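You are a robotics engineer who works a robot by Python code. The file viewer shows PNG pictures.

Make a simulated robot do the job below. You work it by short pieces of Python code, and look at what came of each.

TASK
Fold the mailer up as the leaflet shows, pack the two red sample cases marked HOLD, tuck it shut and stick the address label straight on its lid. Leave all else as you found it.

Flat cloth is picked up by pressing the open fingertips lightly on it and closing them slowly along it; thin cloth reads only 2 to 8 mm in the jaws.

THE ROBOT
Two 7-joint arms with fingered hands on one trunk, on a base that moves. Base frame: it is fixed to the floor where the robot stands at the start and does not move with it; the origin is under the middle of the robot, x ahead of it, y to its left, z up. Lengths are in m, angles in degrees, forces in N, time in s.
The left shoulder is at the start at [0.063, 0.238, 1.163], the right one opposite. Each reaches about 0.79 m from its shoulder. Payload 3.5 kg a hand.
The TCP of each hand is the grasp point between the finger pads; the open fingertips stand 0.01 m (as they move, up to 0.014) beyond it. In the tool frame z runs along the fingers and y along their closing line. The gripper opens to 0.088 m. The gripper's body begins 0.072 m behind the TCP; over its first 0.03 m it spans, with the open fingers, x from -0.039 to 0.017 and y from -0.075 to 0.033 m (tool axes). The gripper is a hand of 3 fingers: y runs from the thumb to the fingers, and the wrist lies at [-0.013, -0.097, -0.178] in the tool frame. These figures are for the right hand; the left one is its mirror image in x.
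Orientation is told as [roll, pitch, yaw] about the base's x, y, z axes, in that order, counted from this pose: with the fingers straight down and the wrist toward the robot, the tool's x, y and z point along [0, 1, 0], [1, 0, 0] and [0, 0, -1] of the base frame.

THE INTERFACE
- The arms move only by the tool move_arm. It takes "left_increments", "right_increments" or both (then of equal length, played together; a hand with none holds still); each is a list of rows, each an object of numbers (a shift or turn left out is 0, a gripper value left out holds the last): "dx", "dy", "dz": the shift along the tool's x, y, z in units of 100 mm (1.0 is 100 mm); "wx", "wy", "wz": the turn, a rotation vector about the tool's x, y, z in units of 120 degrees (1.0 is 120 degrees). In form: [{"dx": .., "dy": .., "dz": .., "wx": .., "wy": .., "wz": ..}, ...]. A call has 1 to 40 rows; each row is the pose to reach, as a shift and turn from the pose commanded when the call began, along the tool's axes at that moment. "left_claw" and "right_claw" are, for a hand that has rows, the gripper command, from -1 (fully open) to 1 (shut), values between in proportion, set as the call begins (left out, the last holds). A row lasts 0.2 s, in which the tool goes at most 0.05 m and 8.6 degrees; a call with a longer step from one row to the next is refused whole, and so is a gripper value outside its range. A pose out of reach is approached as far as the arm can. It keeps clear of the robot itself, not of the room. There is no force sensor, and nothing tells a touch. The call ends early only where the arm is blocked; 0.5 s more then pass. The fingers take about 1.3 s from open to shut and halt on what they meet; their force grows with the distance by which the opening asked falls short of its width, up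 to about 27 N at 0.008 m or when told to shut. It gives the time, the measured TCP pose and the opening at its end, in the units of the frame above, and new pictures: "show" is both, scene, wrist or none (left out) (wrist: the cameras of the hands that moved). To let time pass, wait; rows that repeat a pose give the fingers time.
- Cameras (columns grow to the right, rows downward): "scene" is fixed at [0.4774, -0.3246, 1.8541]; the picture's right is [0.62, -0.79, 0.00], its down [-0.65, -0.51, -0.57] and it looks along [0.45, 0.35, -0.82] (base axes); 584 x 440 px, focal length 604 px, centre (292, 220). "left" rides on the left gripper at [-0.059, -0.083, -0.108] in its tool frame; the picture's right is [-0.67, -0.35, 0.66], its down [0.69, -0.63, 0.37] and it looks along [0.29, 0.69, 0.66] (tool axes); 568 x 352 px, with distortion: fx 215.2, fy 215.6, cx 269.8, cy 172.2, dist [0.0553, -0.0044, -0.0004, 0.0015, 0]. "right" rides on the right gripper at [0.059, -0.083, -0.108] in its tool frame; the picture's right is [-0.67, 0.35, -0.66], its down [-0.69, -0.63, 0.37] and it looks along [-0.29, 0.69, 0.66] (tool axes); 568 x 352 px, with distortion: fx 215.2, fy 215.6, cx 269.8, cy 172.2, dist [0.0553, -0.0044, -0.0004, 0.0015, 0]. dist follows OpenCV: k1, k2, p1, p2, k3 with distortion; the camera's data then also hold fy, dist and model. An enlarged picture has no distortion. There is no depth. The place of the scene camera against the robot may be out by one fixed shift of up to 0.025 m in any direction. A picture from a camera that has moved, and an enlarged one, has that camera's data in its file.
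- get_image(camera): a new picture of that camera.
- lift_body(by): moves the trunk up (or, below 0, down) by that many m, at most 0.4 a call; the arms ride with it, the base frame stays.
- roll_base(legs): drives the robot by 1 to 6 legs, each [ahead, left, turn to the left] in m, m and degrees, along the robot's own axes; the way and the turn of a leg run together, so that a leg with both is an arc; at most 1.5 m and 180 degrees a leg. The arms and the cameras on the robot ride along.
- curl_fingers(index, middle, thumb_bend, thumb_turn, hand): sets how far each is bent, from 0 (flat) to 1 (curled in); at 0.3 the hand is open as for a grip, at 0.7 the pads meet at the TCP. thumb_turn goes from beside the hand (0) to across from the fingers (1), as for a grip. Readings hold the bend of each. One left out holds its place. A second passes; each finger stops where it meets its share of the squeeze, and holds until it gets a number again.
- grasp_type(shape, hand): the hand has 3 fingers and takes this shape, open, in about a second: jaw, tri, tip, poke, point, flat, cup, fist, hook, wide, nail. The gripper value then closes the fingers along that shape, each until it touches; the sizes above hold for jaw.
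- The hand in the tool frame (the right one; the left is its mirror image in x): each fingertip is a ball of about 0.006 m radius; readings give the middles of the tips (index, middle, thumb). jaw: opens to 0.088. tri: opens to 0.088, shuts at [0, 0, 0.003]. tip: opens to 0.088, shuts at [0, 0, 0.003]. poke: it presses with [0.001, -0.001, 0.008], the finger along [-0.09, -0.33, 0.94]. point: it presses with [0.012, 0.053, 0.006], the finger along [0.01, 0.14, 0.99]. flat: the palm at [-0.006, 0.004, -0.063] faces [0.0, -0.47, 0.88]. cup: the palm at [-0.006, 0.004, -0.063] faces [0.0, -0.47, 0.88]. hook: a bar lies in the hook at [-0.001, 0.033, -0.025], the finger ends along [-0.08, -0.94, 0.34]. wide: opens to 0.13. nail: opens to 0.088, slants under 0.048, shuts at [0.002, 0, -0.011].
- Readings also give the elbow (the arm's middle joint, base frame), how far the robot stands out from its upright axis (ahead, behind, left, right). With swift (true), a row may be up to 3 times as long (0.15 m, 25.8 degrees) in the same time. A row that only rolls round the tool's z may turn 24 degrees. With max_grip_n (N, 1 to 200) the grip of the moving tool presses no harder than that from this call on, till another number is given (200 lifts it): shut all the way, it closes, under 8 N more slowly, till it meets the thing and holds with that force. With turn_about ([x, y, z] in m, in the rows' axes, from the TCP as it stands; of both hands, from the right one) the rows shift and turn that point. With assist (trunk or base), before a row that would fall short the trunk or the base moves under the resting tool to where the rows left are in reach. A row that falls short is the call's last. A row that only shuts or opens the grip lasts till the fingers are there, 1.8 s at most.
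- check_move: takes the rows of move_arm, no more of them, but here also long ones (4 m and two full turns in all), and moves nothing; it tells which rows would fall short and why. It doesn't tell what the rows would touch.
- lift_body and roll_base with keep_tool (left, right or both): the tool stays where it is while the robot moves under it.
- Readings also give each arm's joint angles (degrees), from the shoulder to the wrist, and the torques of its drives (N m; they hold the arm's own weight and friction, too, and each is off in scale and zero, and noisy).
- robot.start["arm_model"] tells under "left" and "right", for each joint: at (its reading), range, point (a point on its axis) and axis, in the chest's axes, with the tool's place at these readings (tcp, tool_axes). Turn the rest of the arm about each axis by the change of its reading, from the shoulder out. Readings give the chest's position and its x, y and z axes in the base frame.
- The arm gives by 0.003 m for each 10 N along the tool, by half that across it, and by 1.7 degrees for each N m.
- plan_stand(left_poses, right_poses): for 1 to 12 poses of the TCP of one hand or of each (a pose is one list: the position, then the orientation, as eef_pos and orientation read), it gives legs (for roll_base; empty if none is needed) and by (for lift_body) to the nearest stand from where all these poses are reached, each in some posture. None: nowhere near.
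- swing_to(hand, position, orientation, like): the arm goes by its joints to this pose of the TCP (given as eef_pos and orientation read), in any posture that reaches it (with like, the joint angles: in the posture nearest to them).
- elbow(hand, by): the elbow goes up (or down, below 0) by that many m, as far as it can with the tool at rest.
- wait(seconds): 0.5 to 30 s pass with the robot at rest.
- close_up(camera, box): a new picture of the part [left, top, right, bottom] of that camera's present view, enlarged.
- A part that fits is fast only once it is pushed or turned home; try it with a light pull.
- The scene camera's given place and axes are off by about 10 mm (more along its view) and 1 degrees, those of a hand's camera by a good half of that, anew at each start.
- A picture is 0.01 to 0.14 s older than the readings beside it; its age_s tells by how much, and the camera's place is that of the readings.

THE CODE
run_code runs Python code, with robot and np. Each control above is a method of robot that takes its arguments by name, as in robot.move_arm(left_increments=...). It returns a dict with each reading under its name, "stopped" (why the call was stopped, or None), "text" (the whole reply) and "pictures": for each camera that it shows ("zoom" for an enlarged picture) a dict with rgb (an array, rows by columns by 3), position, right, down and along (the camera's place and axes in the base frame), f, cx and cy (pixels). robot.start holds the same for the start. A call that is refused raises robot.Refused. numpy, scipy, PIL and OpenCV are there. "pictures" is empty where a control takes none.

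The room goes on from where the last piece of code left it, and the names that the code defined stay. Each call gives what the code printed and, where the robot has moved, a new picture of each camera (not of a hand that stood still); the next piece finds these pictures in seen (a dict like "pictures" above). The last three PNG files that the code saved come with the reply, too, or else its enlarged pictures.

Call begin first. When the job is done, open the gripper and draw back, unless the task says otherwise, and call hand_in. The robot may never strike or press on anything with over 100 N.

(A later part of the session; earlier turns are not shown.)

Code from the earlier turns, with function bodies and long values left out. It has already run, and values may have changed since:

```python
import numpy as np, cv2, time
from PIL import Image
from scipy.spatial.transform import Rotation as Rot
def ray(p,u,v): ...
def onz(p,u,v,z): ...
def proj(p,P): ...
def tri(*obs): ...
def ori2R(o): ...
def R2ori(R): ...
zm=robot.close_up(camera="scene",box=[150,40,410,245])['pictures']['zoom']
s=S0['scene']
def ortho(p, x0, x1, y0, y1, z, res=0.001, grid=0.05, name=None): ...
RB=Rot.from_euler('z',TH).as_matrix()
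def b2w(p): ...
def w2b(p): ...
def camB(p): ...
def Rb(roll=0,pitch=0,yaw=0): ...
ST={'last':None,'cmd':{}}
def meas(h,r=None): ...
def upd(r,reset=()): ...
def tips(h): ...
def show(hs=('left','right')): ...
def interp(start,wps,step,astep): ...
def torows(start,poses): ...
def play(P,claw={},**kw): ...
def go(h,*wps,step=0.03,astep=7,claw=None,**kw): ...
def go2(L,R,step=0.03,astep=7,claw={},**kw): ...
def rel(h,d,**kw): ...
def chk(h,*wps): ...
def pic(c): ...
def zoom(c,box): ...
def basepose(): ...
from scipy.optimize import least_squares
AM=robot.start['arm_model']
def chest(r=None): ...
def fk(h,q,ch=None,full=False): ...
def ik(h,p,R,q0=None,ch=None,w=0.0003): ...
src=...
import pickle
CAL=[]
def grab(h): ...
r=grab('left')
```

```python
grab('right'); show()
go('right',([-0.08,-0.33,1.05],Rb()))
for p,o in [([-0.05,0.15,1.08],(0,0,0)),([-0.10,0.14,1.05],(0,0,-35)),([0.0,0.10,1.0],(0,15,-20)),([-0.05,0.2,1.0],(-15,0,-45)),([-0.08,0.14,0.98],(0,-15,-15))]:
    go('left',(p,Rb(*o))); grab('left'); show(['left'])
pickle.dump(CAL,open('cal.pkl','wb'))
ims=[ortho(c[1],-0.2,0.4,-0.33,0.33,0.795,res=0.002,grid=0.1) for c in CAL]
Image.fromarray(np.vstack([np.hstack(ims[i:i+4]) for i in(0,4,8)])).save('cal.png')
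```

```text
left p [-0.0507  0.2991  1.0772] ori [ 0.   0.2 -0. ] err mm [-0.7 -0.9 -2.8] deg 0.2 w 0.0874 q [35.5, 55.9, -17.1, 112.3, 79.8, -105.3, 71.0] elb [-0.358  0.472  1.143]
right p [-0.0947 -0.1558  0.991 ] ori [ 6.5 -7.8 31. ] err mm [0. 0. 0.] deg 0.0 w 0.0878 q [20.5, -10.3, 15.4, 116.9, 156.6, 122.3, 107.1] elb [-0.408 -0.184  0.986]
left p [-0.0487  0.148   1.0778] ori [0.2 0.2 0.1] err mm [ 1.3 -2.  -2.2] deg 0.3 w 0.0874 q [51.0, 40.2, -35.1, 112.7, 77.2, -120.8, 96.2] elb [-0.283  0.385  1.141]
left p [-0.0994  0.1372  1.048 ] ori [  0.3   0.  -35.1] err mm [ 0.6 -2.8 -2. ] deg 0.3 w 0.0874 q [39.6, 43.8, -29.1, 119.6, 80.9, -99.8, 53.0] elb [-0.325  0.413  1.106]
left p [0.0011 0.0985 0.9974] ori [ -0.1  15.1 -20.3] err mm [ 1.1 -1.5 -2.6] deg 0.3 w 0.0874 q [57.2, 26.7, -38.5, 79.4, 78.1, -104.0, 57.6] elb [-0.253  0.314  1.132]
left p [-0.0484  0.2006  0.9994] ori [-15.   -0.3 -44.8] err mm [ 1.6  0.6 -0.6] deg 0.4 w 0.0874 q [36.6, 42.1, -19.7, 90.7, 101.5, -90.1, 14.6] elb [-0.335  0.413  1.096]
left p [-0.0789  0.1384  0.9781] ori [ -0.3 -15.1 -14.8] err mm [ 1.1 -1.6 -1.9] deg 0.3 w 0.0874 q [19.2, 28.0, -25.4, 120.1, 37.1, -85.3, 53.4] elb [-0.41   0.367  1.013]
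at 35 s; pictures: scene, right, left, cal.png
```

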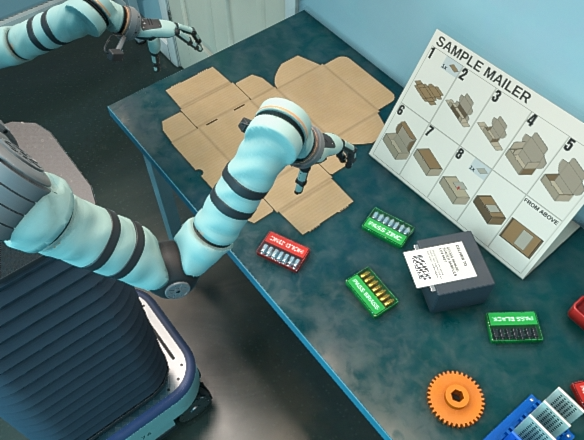

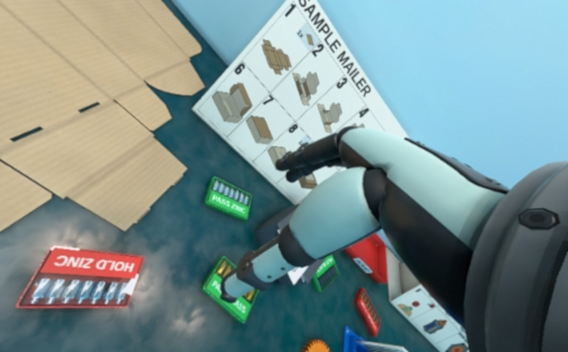

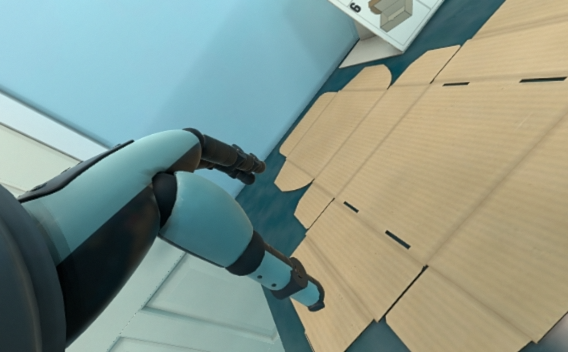

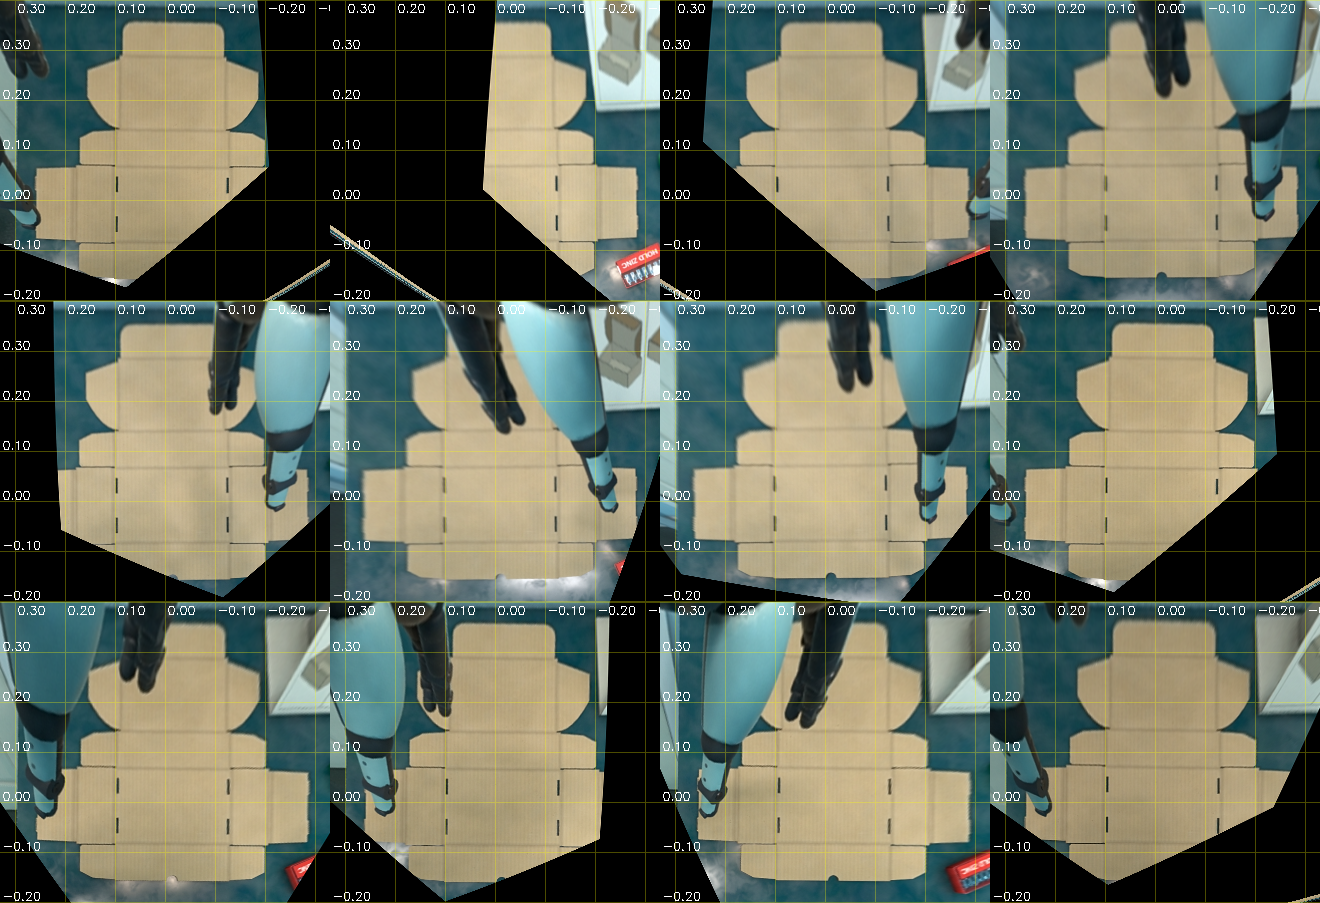

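```python
zmB=camB(zm); sB=camB(s)
res=0.0005
ref=ortho(zmB,-0.2,0.4,-0.32,0.32,0.795,res=res,grid=0)
ortho(zmB,-0.2,0.4,-0.32,0.32,0.795,res=0.0006,grid=0.05,name='ref.png')
def feat(im):
    im=im.astype(np.float32); return cv2.GaussianBlur(im[...,0],(0,0),2)
g=feat(ref)
cs=cv2.goodFeaturesToTrack(cv2.GaussianBlur(g,(0,0),3),60,0.03,40,blockSize=21)[:,0]
v=ref.copy()
for i,(c,r_) in enumerate(cs):
    cv2.circle(v,(int(c),int(r_)),5,(255,0,0),1); cv2.putText(v,str(i),(int(c)+6,int(r_)),0,0.6,(255,255,255),1)
Image.fromarray(v).save('feat.png')
```

```text
at 35 s; pictures: ref.png, feat.png
```

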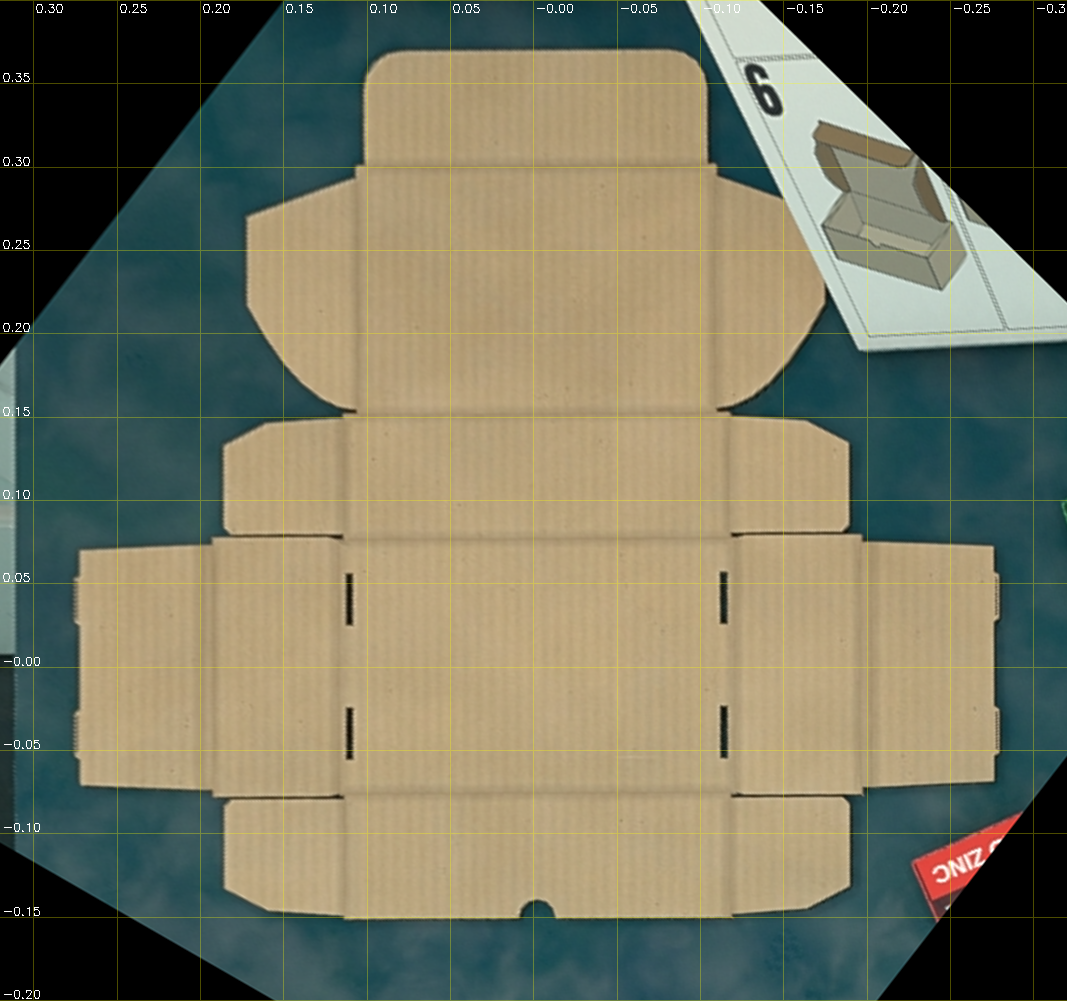

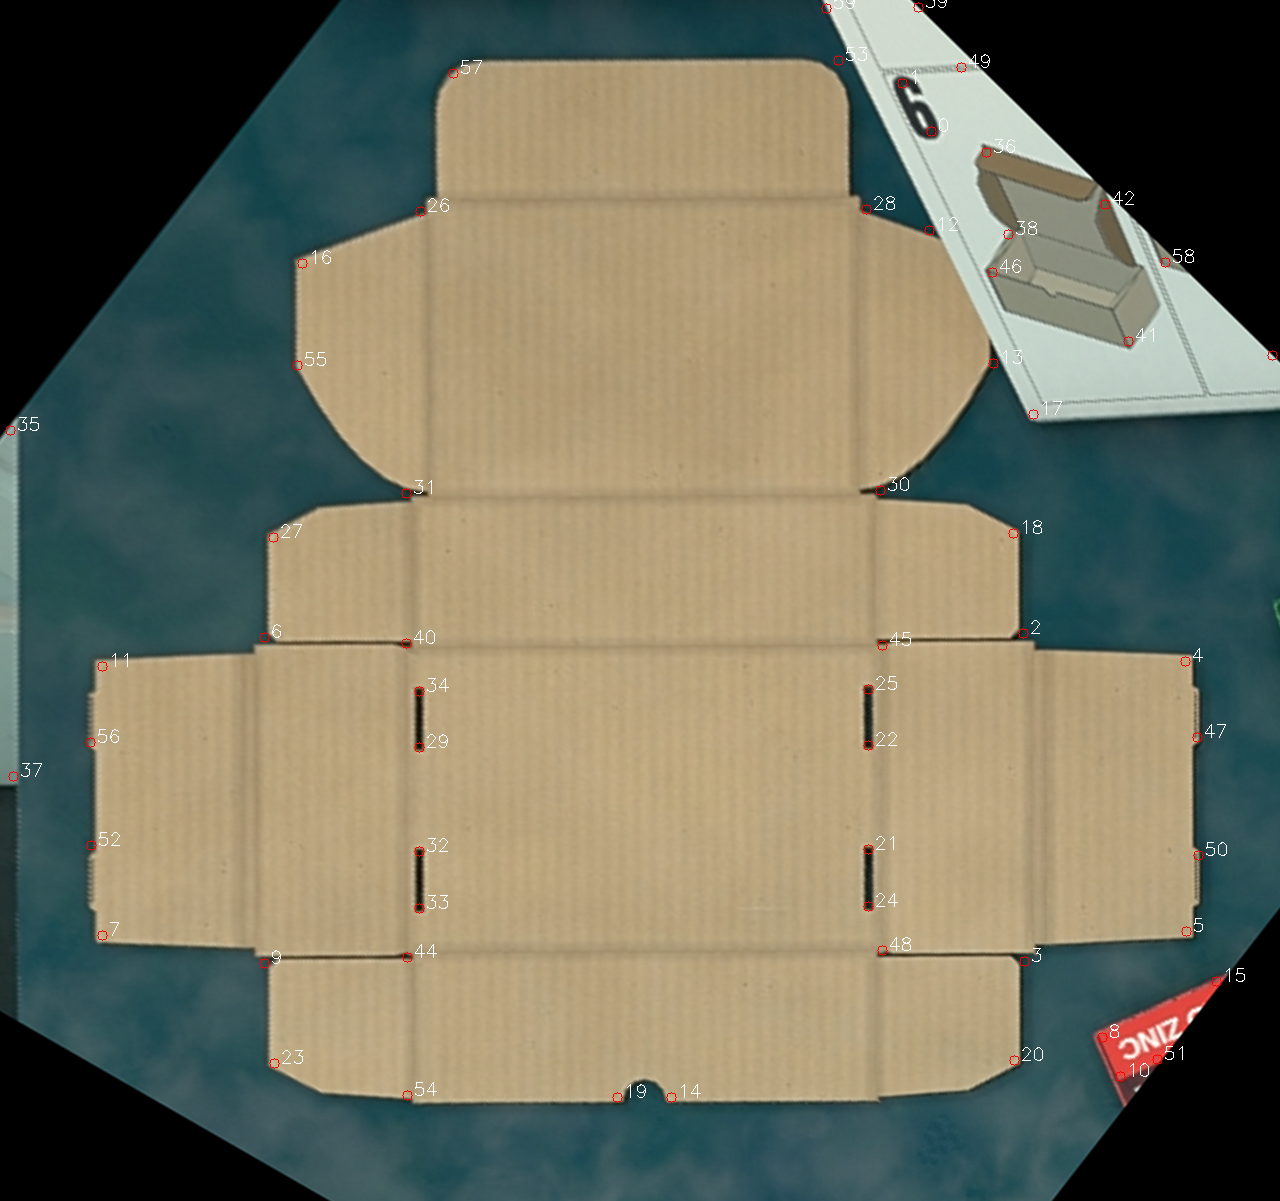

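```python
FP=[(454,72),(835,72),(424,208),(864,206),(302,263),(410,493),(878,491),(280,530),(1005,528),(264,638),(1022,635),(102,666),(1186,661),(419,718),(868,717),(419,880),(868,878),(102,935),(1186,931),(264,962),(1024,960),(280,1068),(1008,1066),(648,1090)]
def o2p(c,r_): return np.array([0.4-r_*res,0.32-c*res,0.795])
OBS=[]
W=42
for j,(c,r_) in enumerate(FP): OBS.append(('scene',zmB,j,proj(zmB,o2p(c,r_))[0]))
for k,(h,p,_) in enumerate(CAL):
    im=ortho(p,-0.2,0.4,-0.32,0.32,0.795,res=res,grid=0); gi=feat(im); n=0
    for j,(c,r_) in enumerate(FP):
        T=g[r_-W:r_+W+1,c-W:c+W+1]; Sx=45
        a,b=max(0,r_-W-Sx),max(0,c-W-Sx)
        I=gi[a:r_+W+Sx+1,b:c+W+Sx+1]
        m=cv2.matchTemplate(I,T,cv2.TM_CCOEFF_NORMED); _,mx,_,loc=cv2.minMaxLoc(m)
        cc,rr=b+loc[0]+W,a+loc[1]+W
        if mx>0.9 and im[rr-W:rr+W,cc-W:cc+W].sum(2).min()>0:
            OBS.append((h,p,j,proj(p,o2p(cc,rr))[0])); n+=1
    print(k,h,n)
def adj(p,x):
    # x: shift (3) and rotvec (3) in camera axes
    C=np.array([p['right'],p['down'],p['along']]).T
    U,_,Vt=np.linalg.svd(C); C=U@Vt
    q=dict(p); q['position']=np.array(p['position'])+C@x[:3]
    C2=C@Rot.from_rotvec(x[3:]).as_matrix()
    q['right'],q['down'],q['along']=C2.T
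    return q
idx={'scene':0,'left':1,'right':2}
X0=np.array([o2p(*f) for f in FP])
def resid(x):
    cp=x[:18].reshape(3,6); X=x[18:].reshape(-1,3); out=[]
    for h,p,j,uv in OBS:
        e=proj(adj(p,cp[idx[h]]),X[j])[0]-uv; out.append(e/(0.7 if h!='scene' else 0.7))
    pri=np.r_[cp[0,:3]/0.015,cp[0,3:]/0.017,cp[1:,:3].ravel()/0.006,cp[1:,3:].ravel()/0.01,(X[:,2]-X[:,2].mean())/0.002]
    return np.r_[np.concatenate(out),pri]
sol=least_squares(resid,np.r_[np.zeros(18),X0.ravel()],loss='soft_l1',x_scale=0.01,max_nfev=30)
cp=sol.x[:18].reshape(3,6); X=sol.x[18:].reshape(-1,3)
print(cp[:,:3]*1000,np.degrees(cp[:,3:])); print(X)
e=sol.fun[:2*len(OBS)].reshape(-1,2)*0.7; print(np.median(np.abs(e)),np.sqrt((e**2).mean()))
cov=np.linalg.inv(sol.jac.T@sol.jac); print(np.sqrt(np.diag(cov))[:21])
```

```text
0 left 13
1 right 9
2 right 13
3 right 20
4 right 13
5 right 12
6 right 20
7 left 15
8 left 18
9 left 11
10 left 18
11 left 13
[[-3.3114 10.8141 26.7193]
 [-1.2073  0.4535 -1.1738]
 [-0.791   0.2337 -4.2687]] [[ 0.2774 -0.0364  0.1632]
 [-0.0513  0.1339 -0.6035]
 [-0.1048  0.1685  0.3068]]
[[ 0.3434  0.0779  0.8025]
 [ 0.3426 -0.1075  0.802 ]
 [ 0.2775  0.0928  0.8023]
 [ 0.2775 -0.1215  0.8021]
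 [ 0.2509  0.1521  0.8025]
 [ 0.1394  0.1003  0.8017]
 [ 0.139  -0.128   0.8017]
 [ 0.1214  0.1632  0.8021]
 [ 0.1206 -0.1896  0.802 ]
 [ 0.0688  0.1712  0.8022]
 [ 0.0685 -0.1983  0.802 ]
 [ 0.0557  0.2504  0.8022]
 [ 0.0555 -0.2783  0.8023]
 [ 0.0297  0.0959  0.8018]
 [ 0.0293 -0.1232  0.8017]
 [-0.0493  0.0962  0.8019]
 [-0.0493 -0.1234  0.8021]
 [-0.0751  0.2502  0.8024]
 [-0.0754 -0.2778  0.8021]
 [-0.0886  0.1715  0.8019]
 [-0.089  -0.1991  0.802 ]
 [-0.1399  0.164   0.8016]
 [-0.1407 -0.191   0.8018]
 [-0.151  -0.0154  0.8013]]
0.1584376338471145 0.6584832845699605
[0.0039 0.0038 0.0032 0.0028 0.0028 0.0016 0.0012 0.0013 0.0008 0.0024 0.0021 0.0017 0.0012 0.0011 0.0007 0.0021 0.0021 0.0016 0.0017 0.001  0.0014]
at 35 s; pictures: none, as the robot has not moved
```

```python
lib5='''
CP={'scene':np.array(%r),'left':np.array(%r),'right':np.array(%r)}
def adj(p,x):
    C=np.array([p['right'],p['down'],p['along']]).T
    U,_,Vt=np.linalg.svd(C); C=U@Vt
    q=dict(p); q['position']=np.array(p['position'])+C@x[:3]
    C2=C@Rot.from_rotvec(x[3:]).as_matrix()
    q['right'],q['down'],q['along']=C2.T
    return q
def pic(c): return adj(camB(robot.get_image(camera=c)['pictures'][c]),CP[c])
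def zoom(c,box): return adj(camB(robot.close_up(camera=c,box=[int(round(b)) for b in box])['pictures']['zoom']),CP[c])
def sn(c): return adj(camB(seen[c]),CP[c])
'''%(cp[0].tolist(),cp[1].tolist(),cp[2].tolist())
open('lib.py','a').write(lib5); exec(lib5)
zmC=adj(zmB,CP['scene']); sC=adj(sB,CP['scene'])
ortho(zmC,-0.18,0.38,-0.31,0.32,0.802,res=0.0005,grid=0.02,name='ref.png')
ortho(sC,-0.3,0.5,-0.95,0.4,0.80,res=0.0012,grid=0.05,name='top.png');
```

```text
at 35 s; pictures: ref.png, top.png
```

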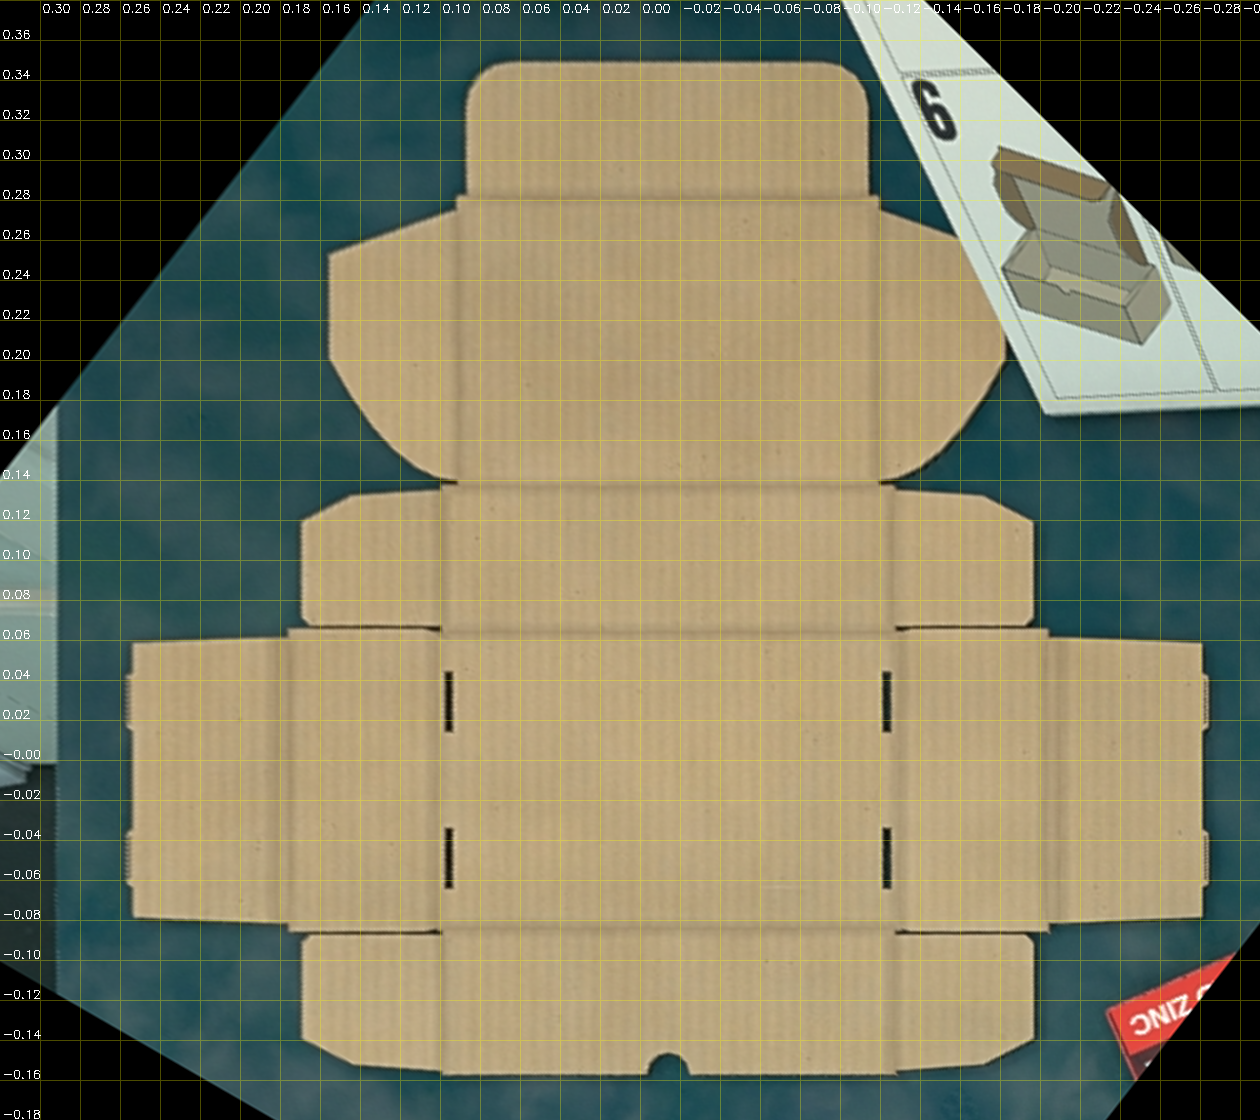

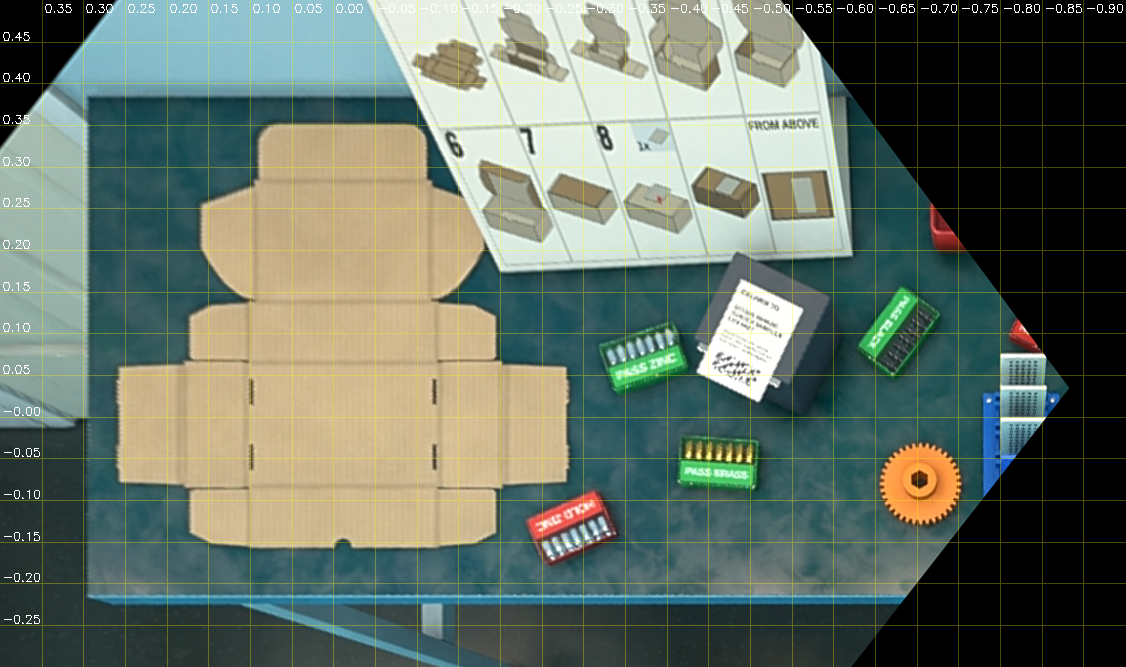

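```python
lib6=r'''
def planeview(p,O,ex,ey,a0,a1,b0,b1,res=0.0005,grid=0.02):
    A,B=np.meshgrid(np.arange(a0,a1,res),np.arange(b0,b1,res))
    P=np.asarray(O)+A.reshape(-1,1)*np.asarray(ex)+B.reshape(-1,1)*np.asarray(ey)
    uv=proj(p,P).reshape(A.shape+(2,)).astype(np.float32)
    im=cv2.remap(np.ascontiguousarray(p['rgb']),uv[...,0],uv[...,1],cv2.INTER_CUBIC)
    if grid:
        ov=im.copy()
        As=np.arange(np.ceil(a0/grid)*grid,a1,grid);Bs=np.arange(np.ceil(b0/grid)*grid,b1,grid)
        for a in As: c=int(round((a-a0)/res)); cv2.line(ov,(c,0),(c,im.shape[0]),(255,255,0),1)
        for b in Bs: r=int(round((b-b0)/res)); cv2.line(ov,(0,r),(im.shape[1],r),(255,255,0),1)
        im=cv2.addWeighted(im,0.7,ov,0.3,0)
        for a in As: cv2.putText(im,'%d'%round(a*1000),(int((a-a0)/res)+1,10),0,0.35,(255,0,0),1)
        for b in Bs: cv2.putText(im,'%d'%round(b*1000),(1,int((b-b0)/res)-1),0,0.35,(255,0,0),1)
    return im
SC=None
def szoom(P,half=0.15):
    u,v=proj(SC,P)[0]; d=np.linalg.norm(np.asarray(P)-SC['position']); w=max(49,half*604/d); hh=w*440/584
    u=min(max(u,w),584-w); v=min(max(v,hh),440-hh)
    return zoom('scene',[u-w,v-hh,u+w,v+hh])
def shape(h,s):
    return upd(robot.grasp_type(shape=s,hand=h))
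def claw(h,c,**kw):
    return go(h,(None,None),claw=c,**kw)
def save(name,*ims):
    Image.fromarray(np.hstack(ims) if len(ims)>1 else ims[0]).save(name)
'''.replace("SC=None","SC=globals().get('SC')")
open('lib.py','a').write(lib6); exec(lib6); SC=sC
print(SC['position'])
go('right',([-0.12,-0.45,1.05],Rb()))
Pq=np.array([0.02,0.02,0.98]); d=Pq-SC['position']; d/=np.linalg.norm(d); print(d)
Rq=Rb(-50,0,-30); print(Rq[:,0])
go('left',(Pq,Rq)); show()
def handshot(h='left'):
    p,R=meas(h); z=szoom(p+R@[0,-0.02,-0.06],0.19)
    im=planeview(z,p,R[:,1],R[:,2],-0.14,0.11,-0.19,0.03,res=0.0005)
    for t in tips(h):
        o=z['position']; dd=t-o; k=((p-o)@R[:,0])/(dd@R[:,0]); q=(o+k*dd-p)@R
        cv2.circle(im,(int((q[1]+0.14)/0.0005),int((q[2]+0.19)/0.0005)),12,(255,0,0),1)
    return im
ims=[handshot()]
claw('left',1); ims.append(handshot()); print(ST['last']['left_fingertips'],ST['last']['left_bend'])
for sname in('nail','poke','point','flat'):
    shape('left',sname)
    if sname=='nail': claw('left',0.4)
    ims.append(handshot()); print(sname,ST['last']['left_fingertips'],ST['last']['left_bend'],ST['last']['left_grip_width'])
Image.fromarray(np.vstack([np.hstack(ims[:3]),np.hstack(ims[3:])])).save('hand.png')
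```

```text
[-0.5105 -0.8035  1.826 ]
[ 0.4099  0.6362 -0.6536]
[ 0.3214  0.5567 -0.766 ]
left p [0.0214 0.0203 0.979 ] ori [-50.1   0.  -30. ] err mm [ 1.4  0.3 -1. ] deg 0.1 w 0.0874 q [50.2, 14.3, -16.4, 51.7, 102.2, -77.1, 16.0] elb [-0.269  0.268  1.092]
right p [-0.1202 -0.45    1.0486] ori [-0.  -0.1 -0. ] err mm [-0.2 -0.  -1.4] deg 0.1 w 0.0878 q [25.1, 20.4, 39.8, 111.9, 149.9, 140.1, 104.4] elb [-0.38  -0.35   1.021]
[[-0.0053, 0.0012, 0.0029], [0.0091, 0.0013, 0.0026], [0.0001, -0.0048, 0.0019]] [0.7, 0.71, 0.7, 1.0]
nail [[-0.0012, 0.0185, -0.0105], [0.0086, -0.0032, -0.0398], [-0.0004, -0.0197, -0.0108]] [0.7, 0.93, 0.5, 1.0] 0.0268
poke [[-0.0023, 0.0051, 0.0045], [0.0075, -0.0035, -0.0367], [-0.01, 0.0013, -0.0323]] [0.67, 0.91, 1.0, 0.92] 0.0
point [[-0.0122, 0.0559, -0.0016], [0.0082, -0.0053, -0.0463], [-0.015, 0.0289, -0.0233]] [0.26, 0.98, 0.99, 0.63] 0.0
flat [[-0.0101, 0.078, -0.0168], [0.0089, 0.0804, -0.009], [-0.0341, 0.0475, -0.0392]] [0.03, 0.07, 0.33, 0.15] 0.0805
at 51 s; pictures: scene, right, left, hand.png
```

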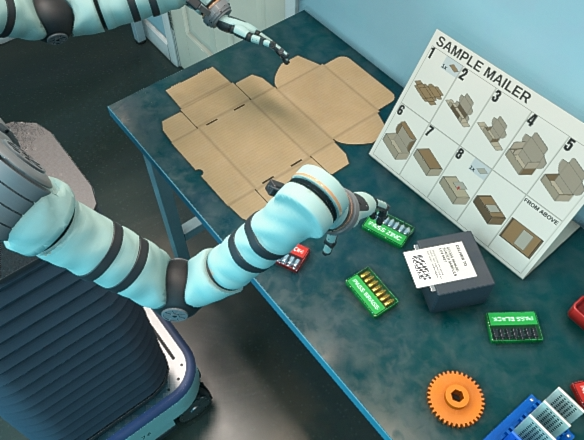

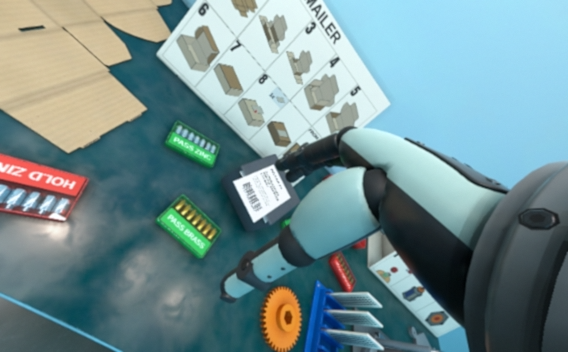

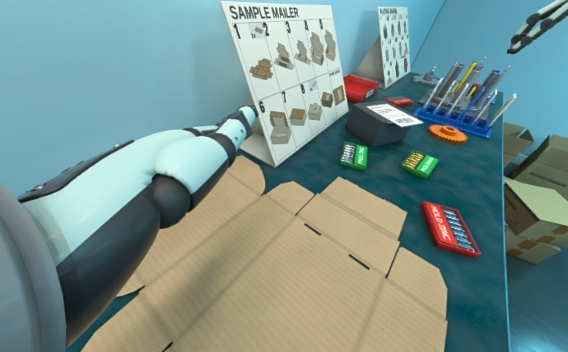

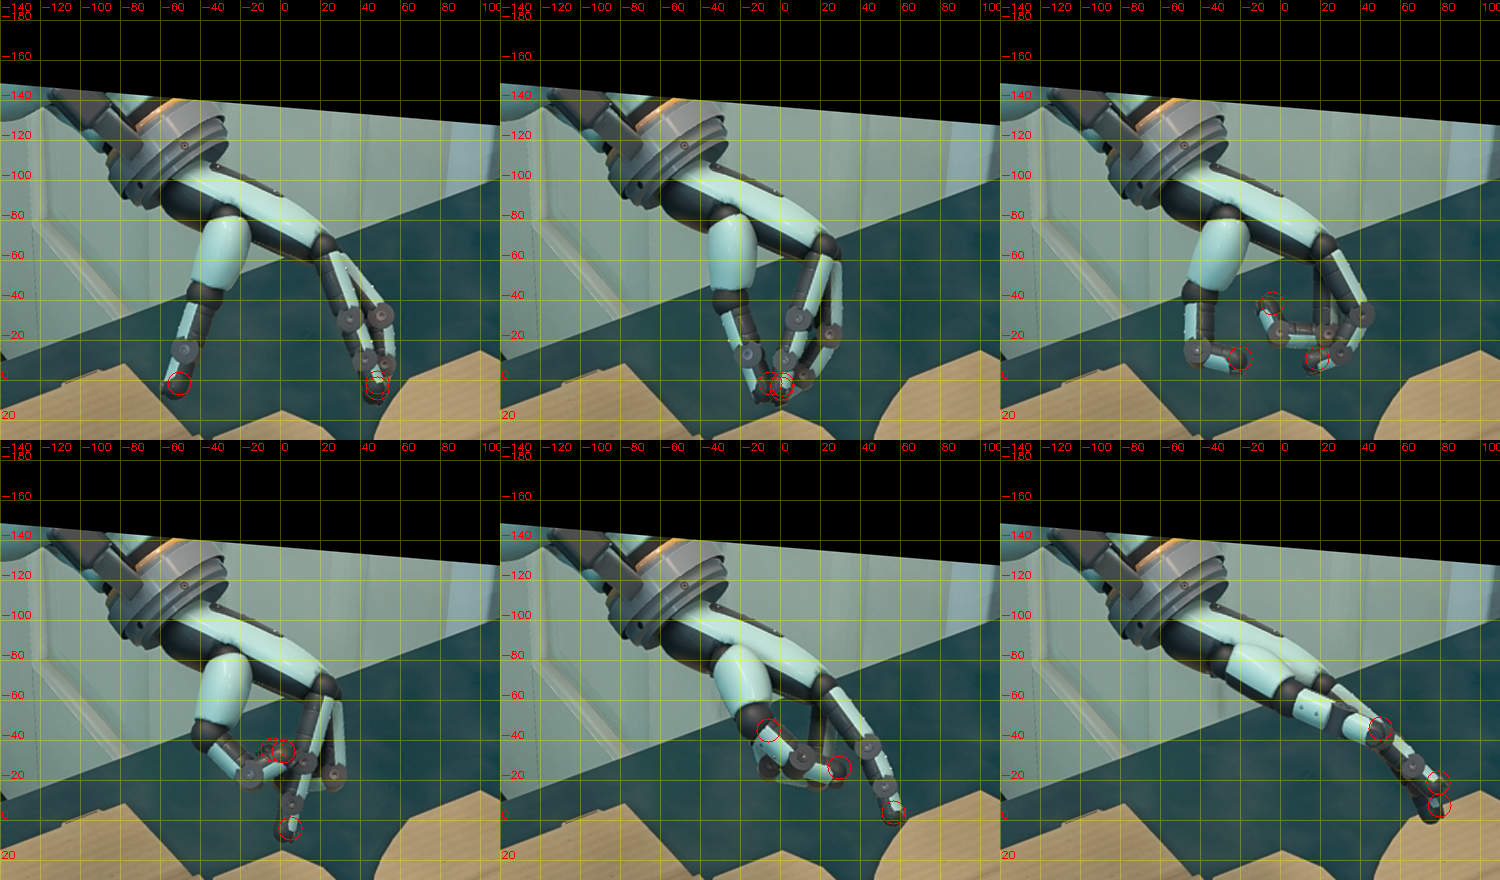

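```python
lib7=r'''
def jac(h,q=None):
    q=np.array(ST['last'][h+'_joint angles'] if q is None else q,float)
    P,R=fk(h,q); J=np.zeros((6,7))
    for i in range(7):
        d=q.copy(); d[i]+=0.01; P2,R2=fk(h,d)
        J[:3,i]=(P2-P)/np.radians(0.01); J[3:,i]=Rot.from_matrix(R2@R.T).as_rotvec()/np.radians(0.01)
    return J
def tq(h): return np.array(ST['last'][h+'_joint torques'])
def force(h,t0):
    J=jac(h)[:3]; return np.linalg.lstsq(J.T,-(tq(h)-t0),rcond=None)[0]
'''
open('lib.py','a').write(lib7); exec(lib7)
shape('left','jaw')
go('left',([-0.01,0.0,0.88],Rb(0,0,-60)))
go('left',([-0.01,0.0,0.822],None),step=0.015); show(['left']); t0=tq('left'); print(tips('left'))
for z in np.arange(0.819,0.805,-0.002):
    go('left',([-0.01,0.0,z],None))
    print('%.3f'%z,meas('left')[0],tips('left')[:,2],force('left',t0).round(1),ST['last']['left_bend'])
    if force('left',t0)[2]>8: break
```

```text
left p [-0.0089 -0.0026  0.8195] ori [ -0.3   0.  -60.2] err mm [ 1.1 -2.6 -2.5] deg 0.4 w 0.0842 q [46.6, 7.1, -35.3, 49.0, 69.1, -58.6, -20.8] elb [-0.293  0.23   1.065]
[[ 0.0112 -0.0483  0.8174]
 [ 0.0239 -0.041   0.8159]
 [-0.0341  0.0415  0.8185]]
0.819 [-0.0096 -0.0013  0.8173] [0.8152 0.8137 0.8163] [-2.7  1.9  1.4] [0.3, 0.3, 0.24, 0.97]
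0.817 [-0.0093 -0.0004  0.8144] [0.8123 0.8108 0.8134] [-0.2  0.  -0.6] [0.3, 0.3, 0.24, 0.97]
0.815 [-0.0097 -0.0007  0.813 ] [0.8109 0.8094 0.812 ] [-3.7  2.   2.4] [0.3, 0.3, 0.24, 0.97]
0.813 [-0.0098 -0.0007  0.8126] [0.8107 0.8092 0.8114] [0.1 0.7 4.2] [0.3, 0.3, 0.24, 0.97]
0.811 [-0.0091 -0.001   0.812 ] [0.8103 0.8088 0.8101] [1.2 0.3 5.5] [0.3, 0.3, 0.24, 0.97]
0.809 [-0.0093 -0.0006  0.8121] [0.8108 0.8093 0.8098] [-0.6  1.5 10.9] [0.3, 0.3, 0.31, 0.97]
at 58 s; pictures: scene, left
```

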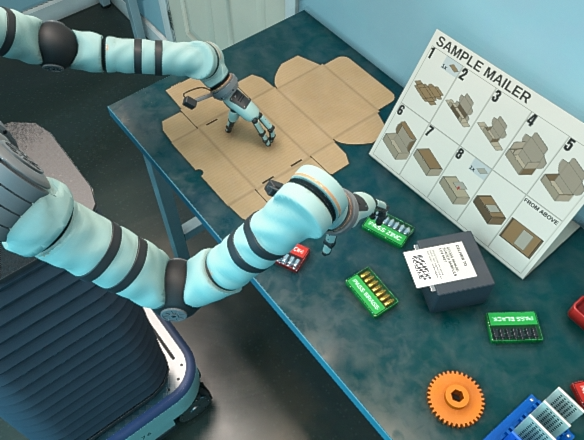

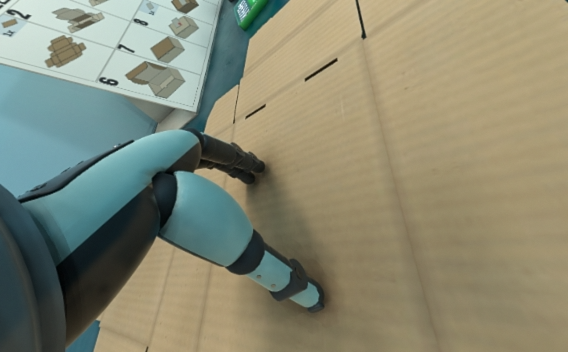

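```python
go('right',([-0.14,-0.30,0.95],Rb(0,0,20)))
shape('right','nail')
for c in (0.0,0.3,0.6):
    claw('right',c); print(c,ST['last']['right_fingertips'],ST['last']['right_bend'],ST['last']['right_grip_width'])
claw('right',0.3)
z=zoom('right',[220,150,340,270])
p,R=meas('right'); z2=szoom(p,0.06)
z3=zoom('left',[330,0,568,150])
show()
```

```text
0.0 [[0.0006, 0.0283, -0.0107], [-0.0066, -0.0029, -0.0407], [0.0004, -0.0279, -0.012]] [0.59, 0.93, 0.38, 1.0] 0.0429
0.3 [[0.0005, 0.0211, -0.0107], [-0.0074, -0.0025, -0.039], [0.002, -0.022, -0.0118]] [0.66, 0.93, 0.47, 1.0] 0.0313
0.6 [[0.0021, 0.0144, -0.0109], [-0.0069, -0.0042, -0.0407], [0.0008, -0.0155, -0.0115]] [0.72, 0.93, 0.5, 1.0] 0.0186
left p [-0.0093 -0.0007  0.8124] ori [  0.   -1.2 -60.3] err mm [ 0.7 -0.7  3.4] deg 1.2 w 0.0798 q [46.6, 6.3, -34.8, 46.0, 69.9, -55.9, -25.0] elb [-0.296  0.225  1.064]
right p [-0.1416 -0.3012  0.9495] ori [ 0.1  0.3 20.1] err mm [-1.6 -1.2 -0.5] deg 0.3 w 0.0308 q [13.2, -1.5, 26.9, 120.2, 155.0, 125.5, 100.3] elb [-0.444 -0.239  0.972]
at 67 s; pictures: scene, right, left, 085_zoom.png, 086_zoom.png, 087_zoom.png
```

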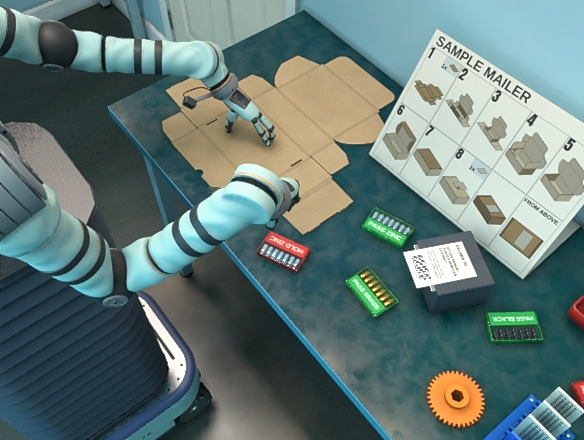

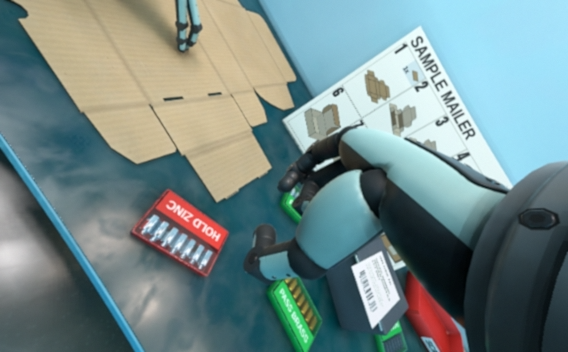

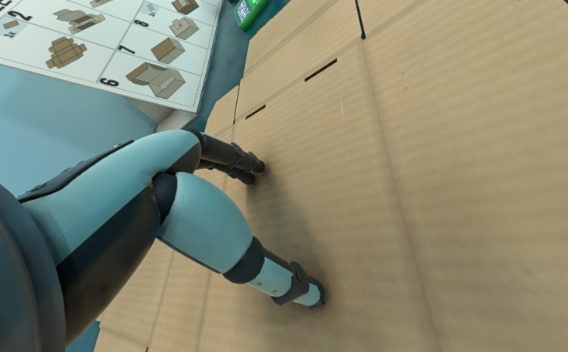

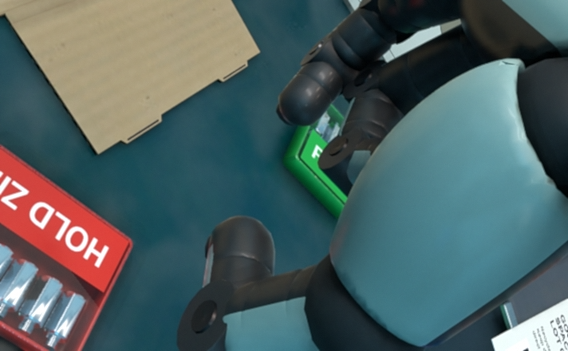

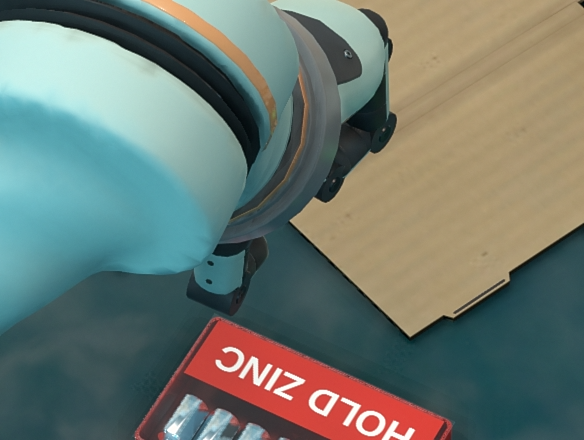

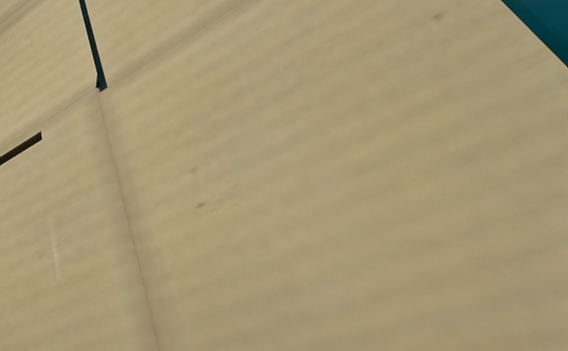

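```python
r=upd(robot.elbow(hand='right',by=0.08))
r=upd(robot.curl_fingers(hand='right',index=0.93)); print(r['right_fingertips'],r['right_bend'])
go('right',([-0.148,-0.09,0.86],Rb(0,0,0)))
go('right',([-0.148,-0.09,0.810],None),step=0.015); rel('right',[0,0,0]); show(); t0=tq('right'); print(tips('right'))
for z in np.arange(0.806,0.790,-0.002):
    go('right',([-0.148,-0.09,z],None))
    print('%.3f'%z,meas('right')[0],tips('right')[2],force('right',t0).round(1),ST['last']['right_bend'])
    if force('right',t0)[2]>4 and meas('right')[0][2]-z>0.001: break
z=zoom('right',[200,170,330,290])
```

```text
[[0.0043, -0.0091, -0.0333], [-0.0069, -0.0042, -0.0407], [0.0014, -0.0229, -0.0111]] [0.9, 0.93, 0.46, 1.0]
NOTE ["right hand out of reach, approached as far as the arm can: row 3 (row 3: the arm would meet the robot's body; short by 0.009 m and 0.0 degrees)"]
Traceback (most recent call last):
  File "code20", line 5, in <module>
    go('right',([-0.148,-0.09,0.810],None),step=0.015); rel('right',[0,0,0]); show(); t0=tq('right'); print(tips('right'))
    ~~^^^^^^^^^^^^^^^^^^^^^^^^^^^^^^^^^^^^^^^^^^^^^^^^
RuntimeError: short
at 75 s; pictures: scene, right
```

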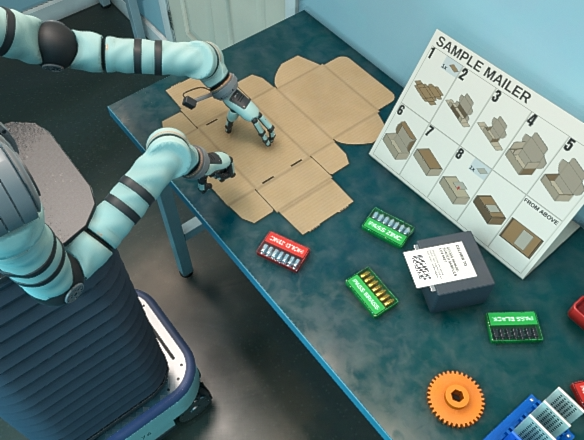

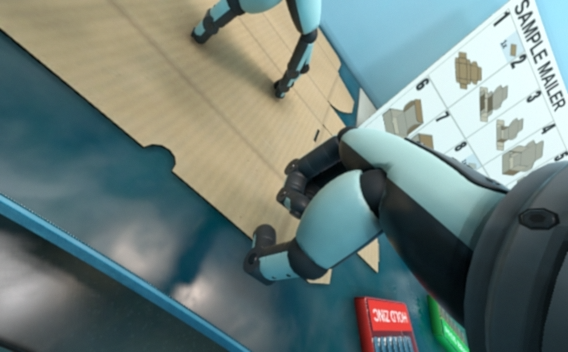

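```python
show()
r=upd(robot.elbow(hand='right',by=0.12)); print([l for l in r['text'].split('\n') if 'elbow' in l]); show(['right'])
print(chest())
```

```text
left p [-0.0096 -0.0005  0.8124] ori [  0.   -1.2 -60.4] err mm [ 0.4 -0.5  3.4] deg 1.3 w 0.0798 q [46.7, 6.2, -34.7, 45.8, 70.0, -55.8, -25.2] elb [-0.292  0.225  1.062]
right p [-0.1476 -0.0887  0.8313] ori [-0.1  0.2  0.2] err mm [0. 0. 0.] deg 0.0 w 0.0136 q [-0.9, -9.5, -18.1, 104.5, 136.9, 81.4, 172.2] elb [-0.517 -0.179  0.967]
['left_elbow: [0.941, 0.6272, 1.0623]', 'right_elbow: [0.6213, 0.2872, 0.968]']
right p [-0.1479 -0.0882  0.8306] ori [-0.1  0.2  0.2] err mm [-0.2  0.5 -0.7] deg 0.0 w 0.0136 q [-1.1, -9.4, -18.2, 104.7, 136.9, 81.4, 172.2] elb [-0.52  -0.182  0.968]
(array([-0.5674,  0.0009,  1.2642]), array([[ 0.9993, -0.0003,  0.0377],
       [ 0.0004,  1.    ,  0.0001],
       [-0.0377, -0.0001,  0.9993]]))
at 78 s; pictures: scene, left
```

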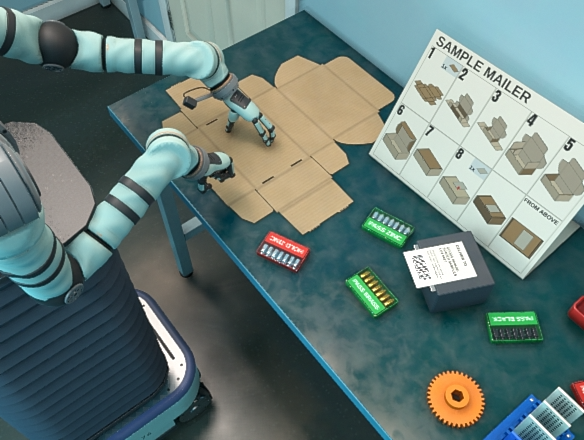

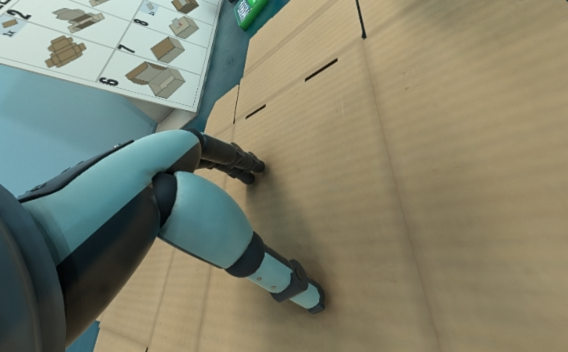

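```python
go('right',([-0.10,-0.22,0.98],Rb(0,0,20))); show(['right'])
rng=np.random.default_rng(0)
def sols(h,p,R,n=30):
    rg=np.array(AM[h]['range']); out=[]
    for i in range(n):
        q0=rng.uniform(rg[:,0]+3,rg[:,1]-3); q0[:4]=[30+rng.normal()*10,30+rng.normal()*15,rng.normal()*20,100]
        q,e=ik(h,np.array(p,float),R,q0)
        if e<0.002: out.append((q.round(0),fk(h,q,full=True)[2][3].round(3)))
    return out
for q,e in sorted(sols('right',*ST['cmd']['right'],n=24),key=lambda a:(a[0][5]>0,a[1][2])): print(q,e)
```

```text
right p [-0.1016 -0.2217  0.9796] ori [ 0.3 -0.3 20.2] err mm [-1.6 -1.7 -0.4] deg 0.5 w 0.0136 q [16.7, 13.6, 2.3, 118.5, 164.4, 116.4, 134.6] elb [-0.42  -0.304  0.988]
[  17.   15.    1.  117.   62. -115.   33.] [-0.417 -0.311  0.992]
[  17.   17.   -0.  117.   63. -114.   35.] [-0.416 -0.32   0.995]
[  26.  -19.   28.  118.   43. -126.    4.] [-0.398 -0.143  1.006]
[  18.   25.   -5.  117.   65. -109.   39.] [-0.415 -0.354  1.008]
[  18.   30.   -9.  117.   66. -105.   42.] [-0.413 -0.376  1.02 ]
[  19.   34.  -12.  117.   66. -102.   44.] [-0.411 -0.393  1.032]
[ 20.  37. -14. 117.  67. -99.  45.] [-0.409 -0.405  1.041]
[ 21.  42. -18. 117.  67. -94.  48.] [-0.404 -0.425  1.06 ]
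[ 26.  53. -29. 118.  67. -84.  53.] [-0.392 -0.458  1.105]
[ 31.  60. -37. 118.  67. -77.  57.] [-0.383 -0.474  1.138]
[ 33.  61. -39. 118.  66. -75.  58.] [-0.38  -0.477  1.147]
[ 18.   8.   6. 117. 158. 120. 127.] [-0.416 -0.273  0.985]
[ 18.  12.   3. 117. 162. 117. 132.] [-0.416 -0.293  0.988]
[ 18.  12.   3. 117. 162. 117. 132.] [-0.416 -0.293  0.988]
[ 26. -19.  29. 118. 133. 126.  94.] [-0.397 -0.139  1.008]
[ 27. -21.  30. 118. 131. 126.  92.] [-0.395 -0.131  1.012]
[  40.   67.  -50.  119. -152.   68. -155.] [-0.369 -0.486  1.183]
[  52.   72.  -66.  119. -150.   59. -144.] [-0.354 -0.488  1.228]
[  54.   72.  -68.  119. -150.   58. -142.] [-0.352 -0.488  1.233]
at 80 s; pictures: scene, right, left
```

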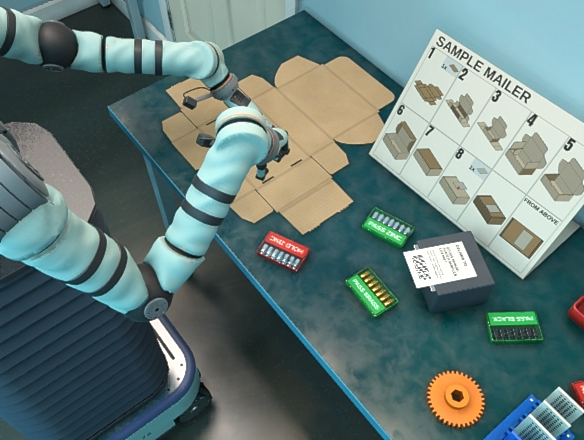

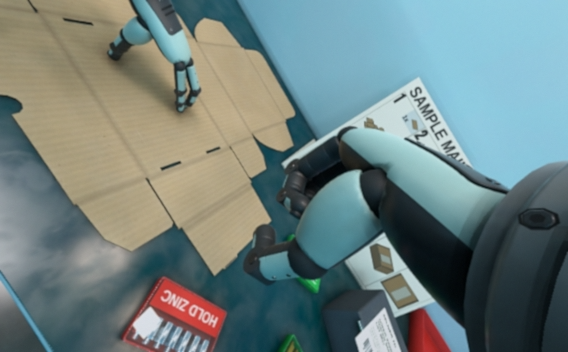

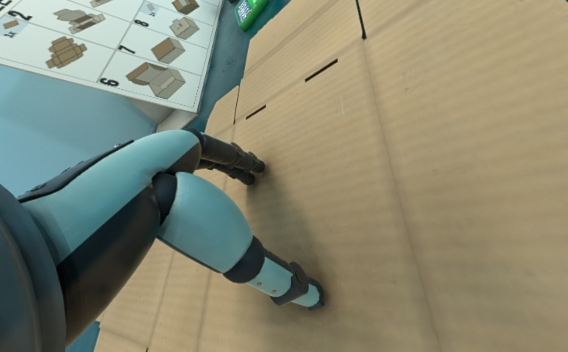

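```python
lib8=r'''
def swing(h,p,R,like=None):
    a=dict(hand=h,position=[float(v) for v in b2w(p)],orientation=[float(v) for v in R2ori(RB@R)])
    if like is not None: a['like']=[float(v) for v in like]
    r=upd(robot.swing_to(**a)); ST['cmd'][h]=meas(h); return r
'''
open('lib.py','a').write(lib8); exec(lib8)
go('right',([-0.12,-0.30,1.04],Rb(0,0,20)))
r=swing('right',[-0.12,-0.30,1.04],Rb(0,0,20),[21,42,-18,117,67,-94,48]); show()
```

```text
left p [-0.0083 -0.0001  0.8116] ori [  0.   -0.9 -60.1] err mm [ 1.7 -0.1  2.6] deg 0.9 w 0.08 q [46.6, 6.3, -34.8, 46.1, 69.8, -55.9, -24.7] elb [-0.293  0.224  1.065]
right p [-0.1199 -0.3002  1.0401] ori [-0.1  0.1 20. ] err mm [0. 0. 0.] deg 0.0 w 0.0136 q [17.0, 59.0, -6.7, 122.0, 84.5, -92.4, 45.0] elb [-0.433 -0.488  1.119]
at 87 s; pictures: scene, right
```

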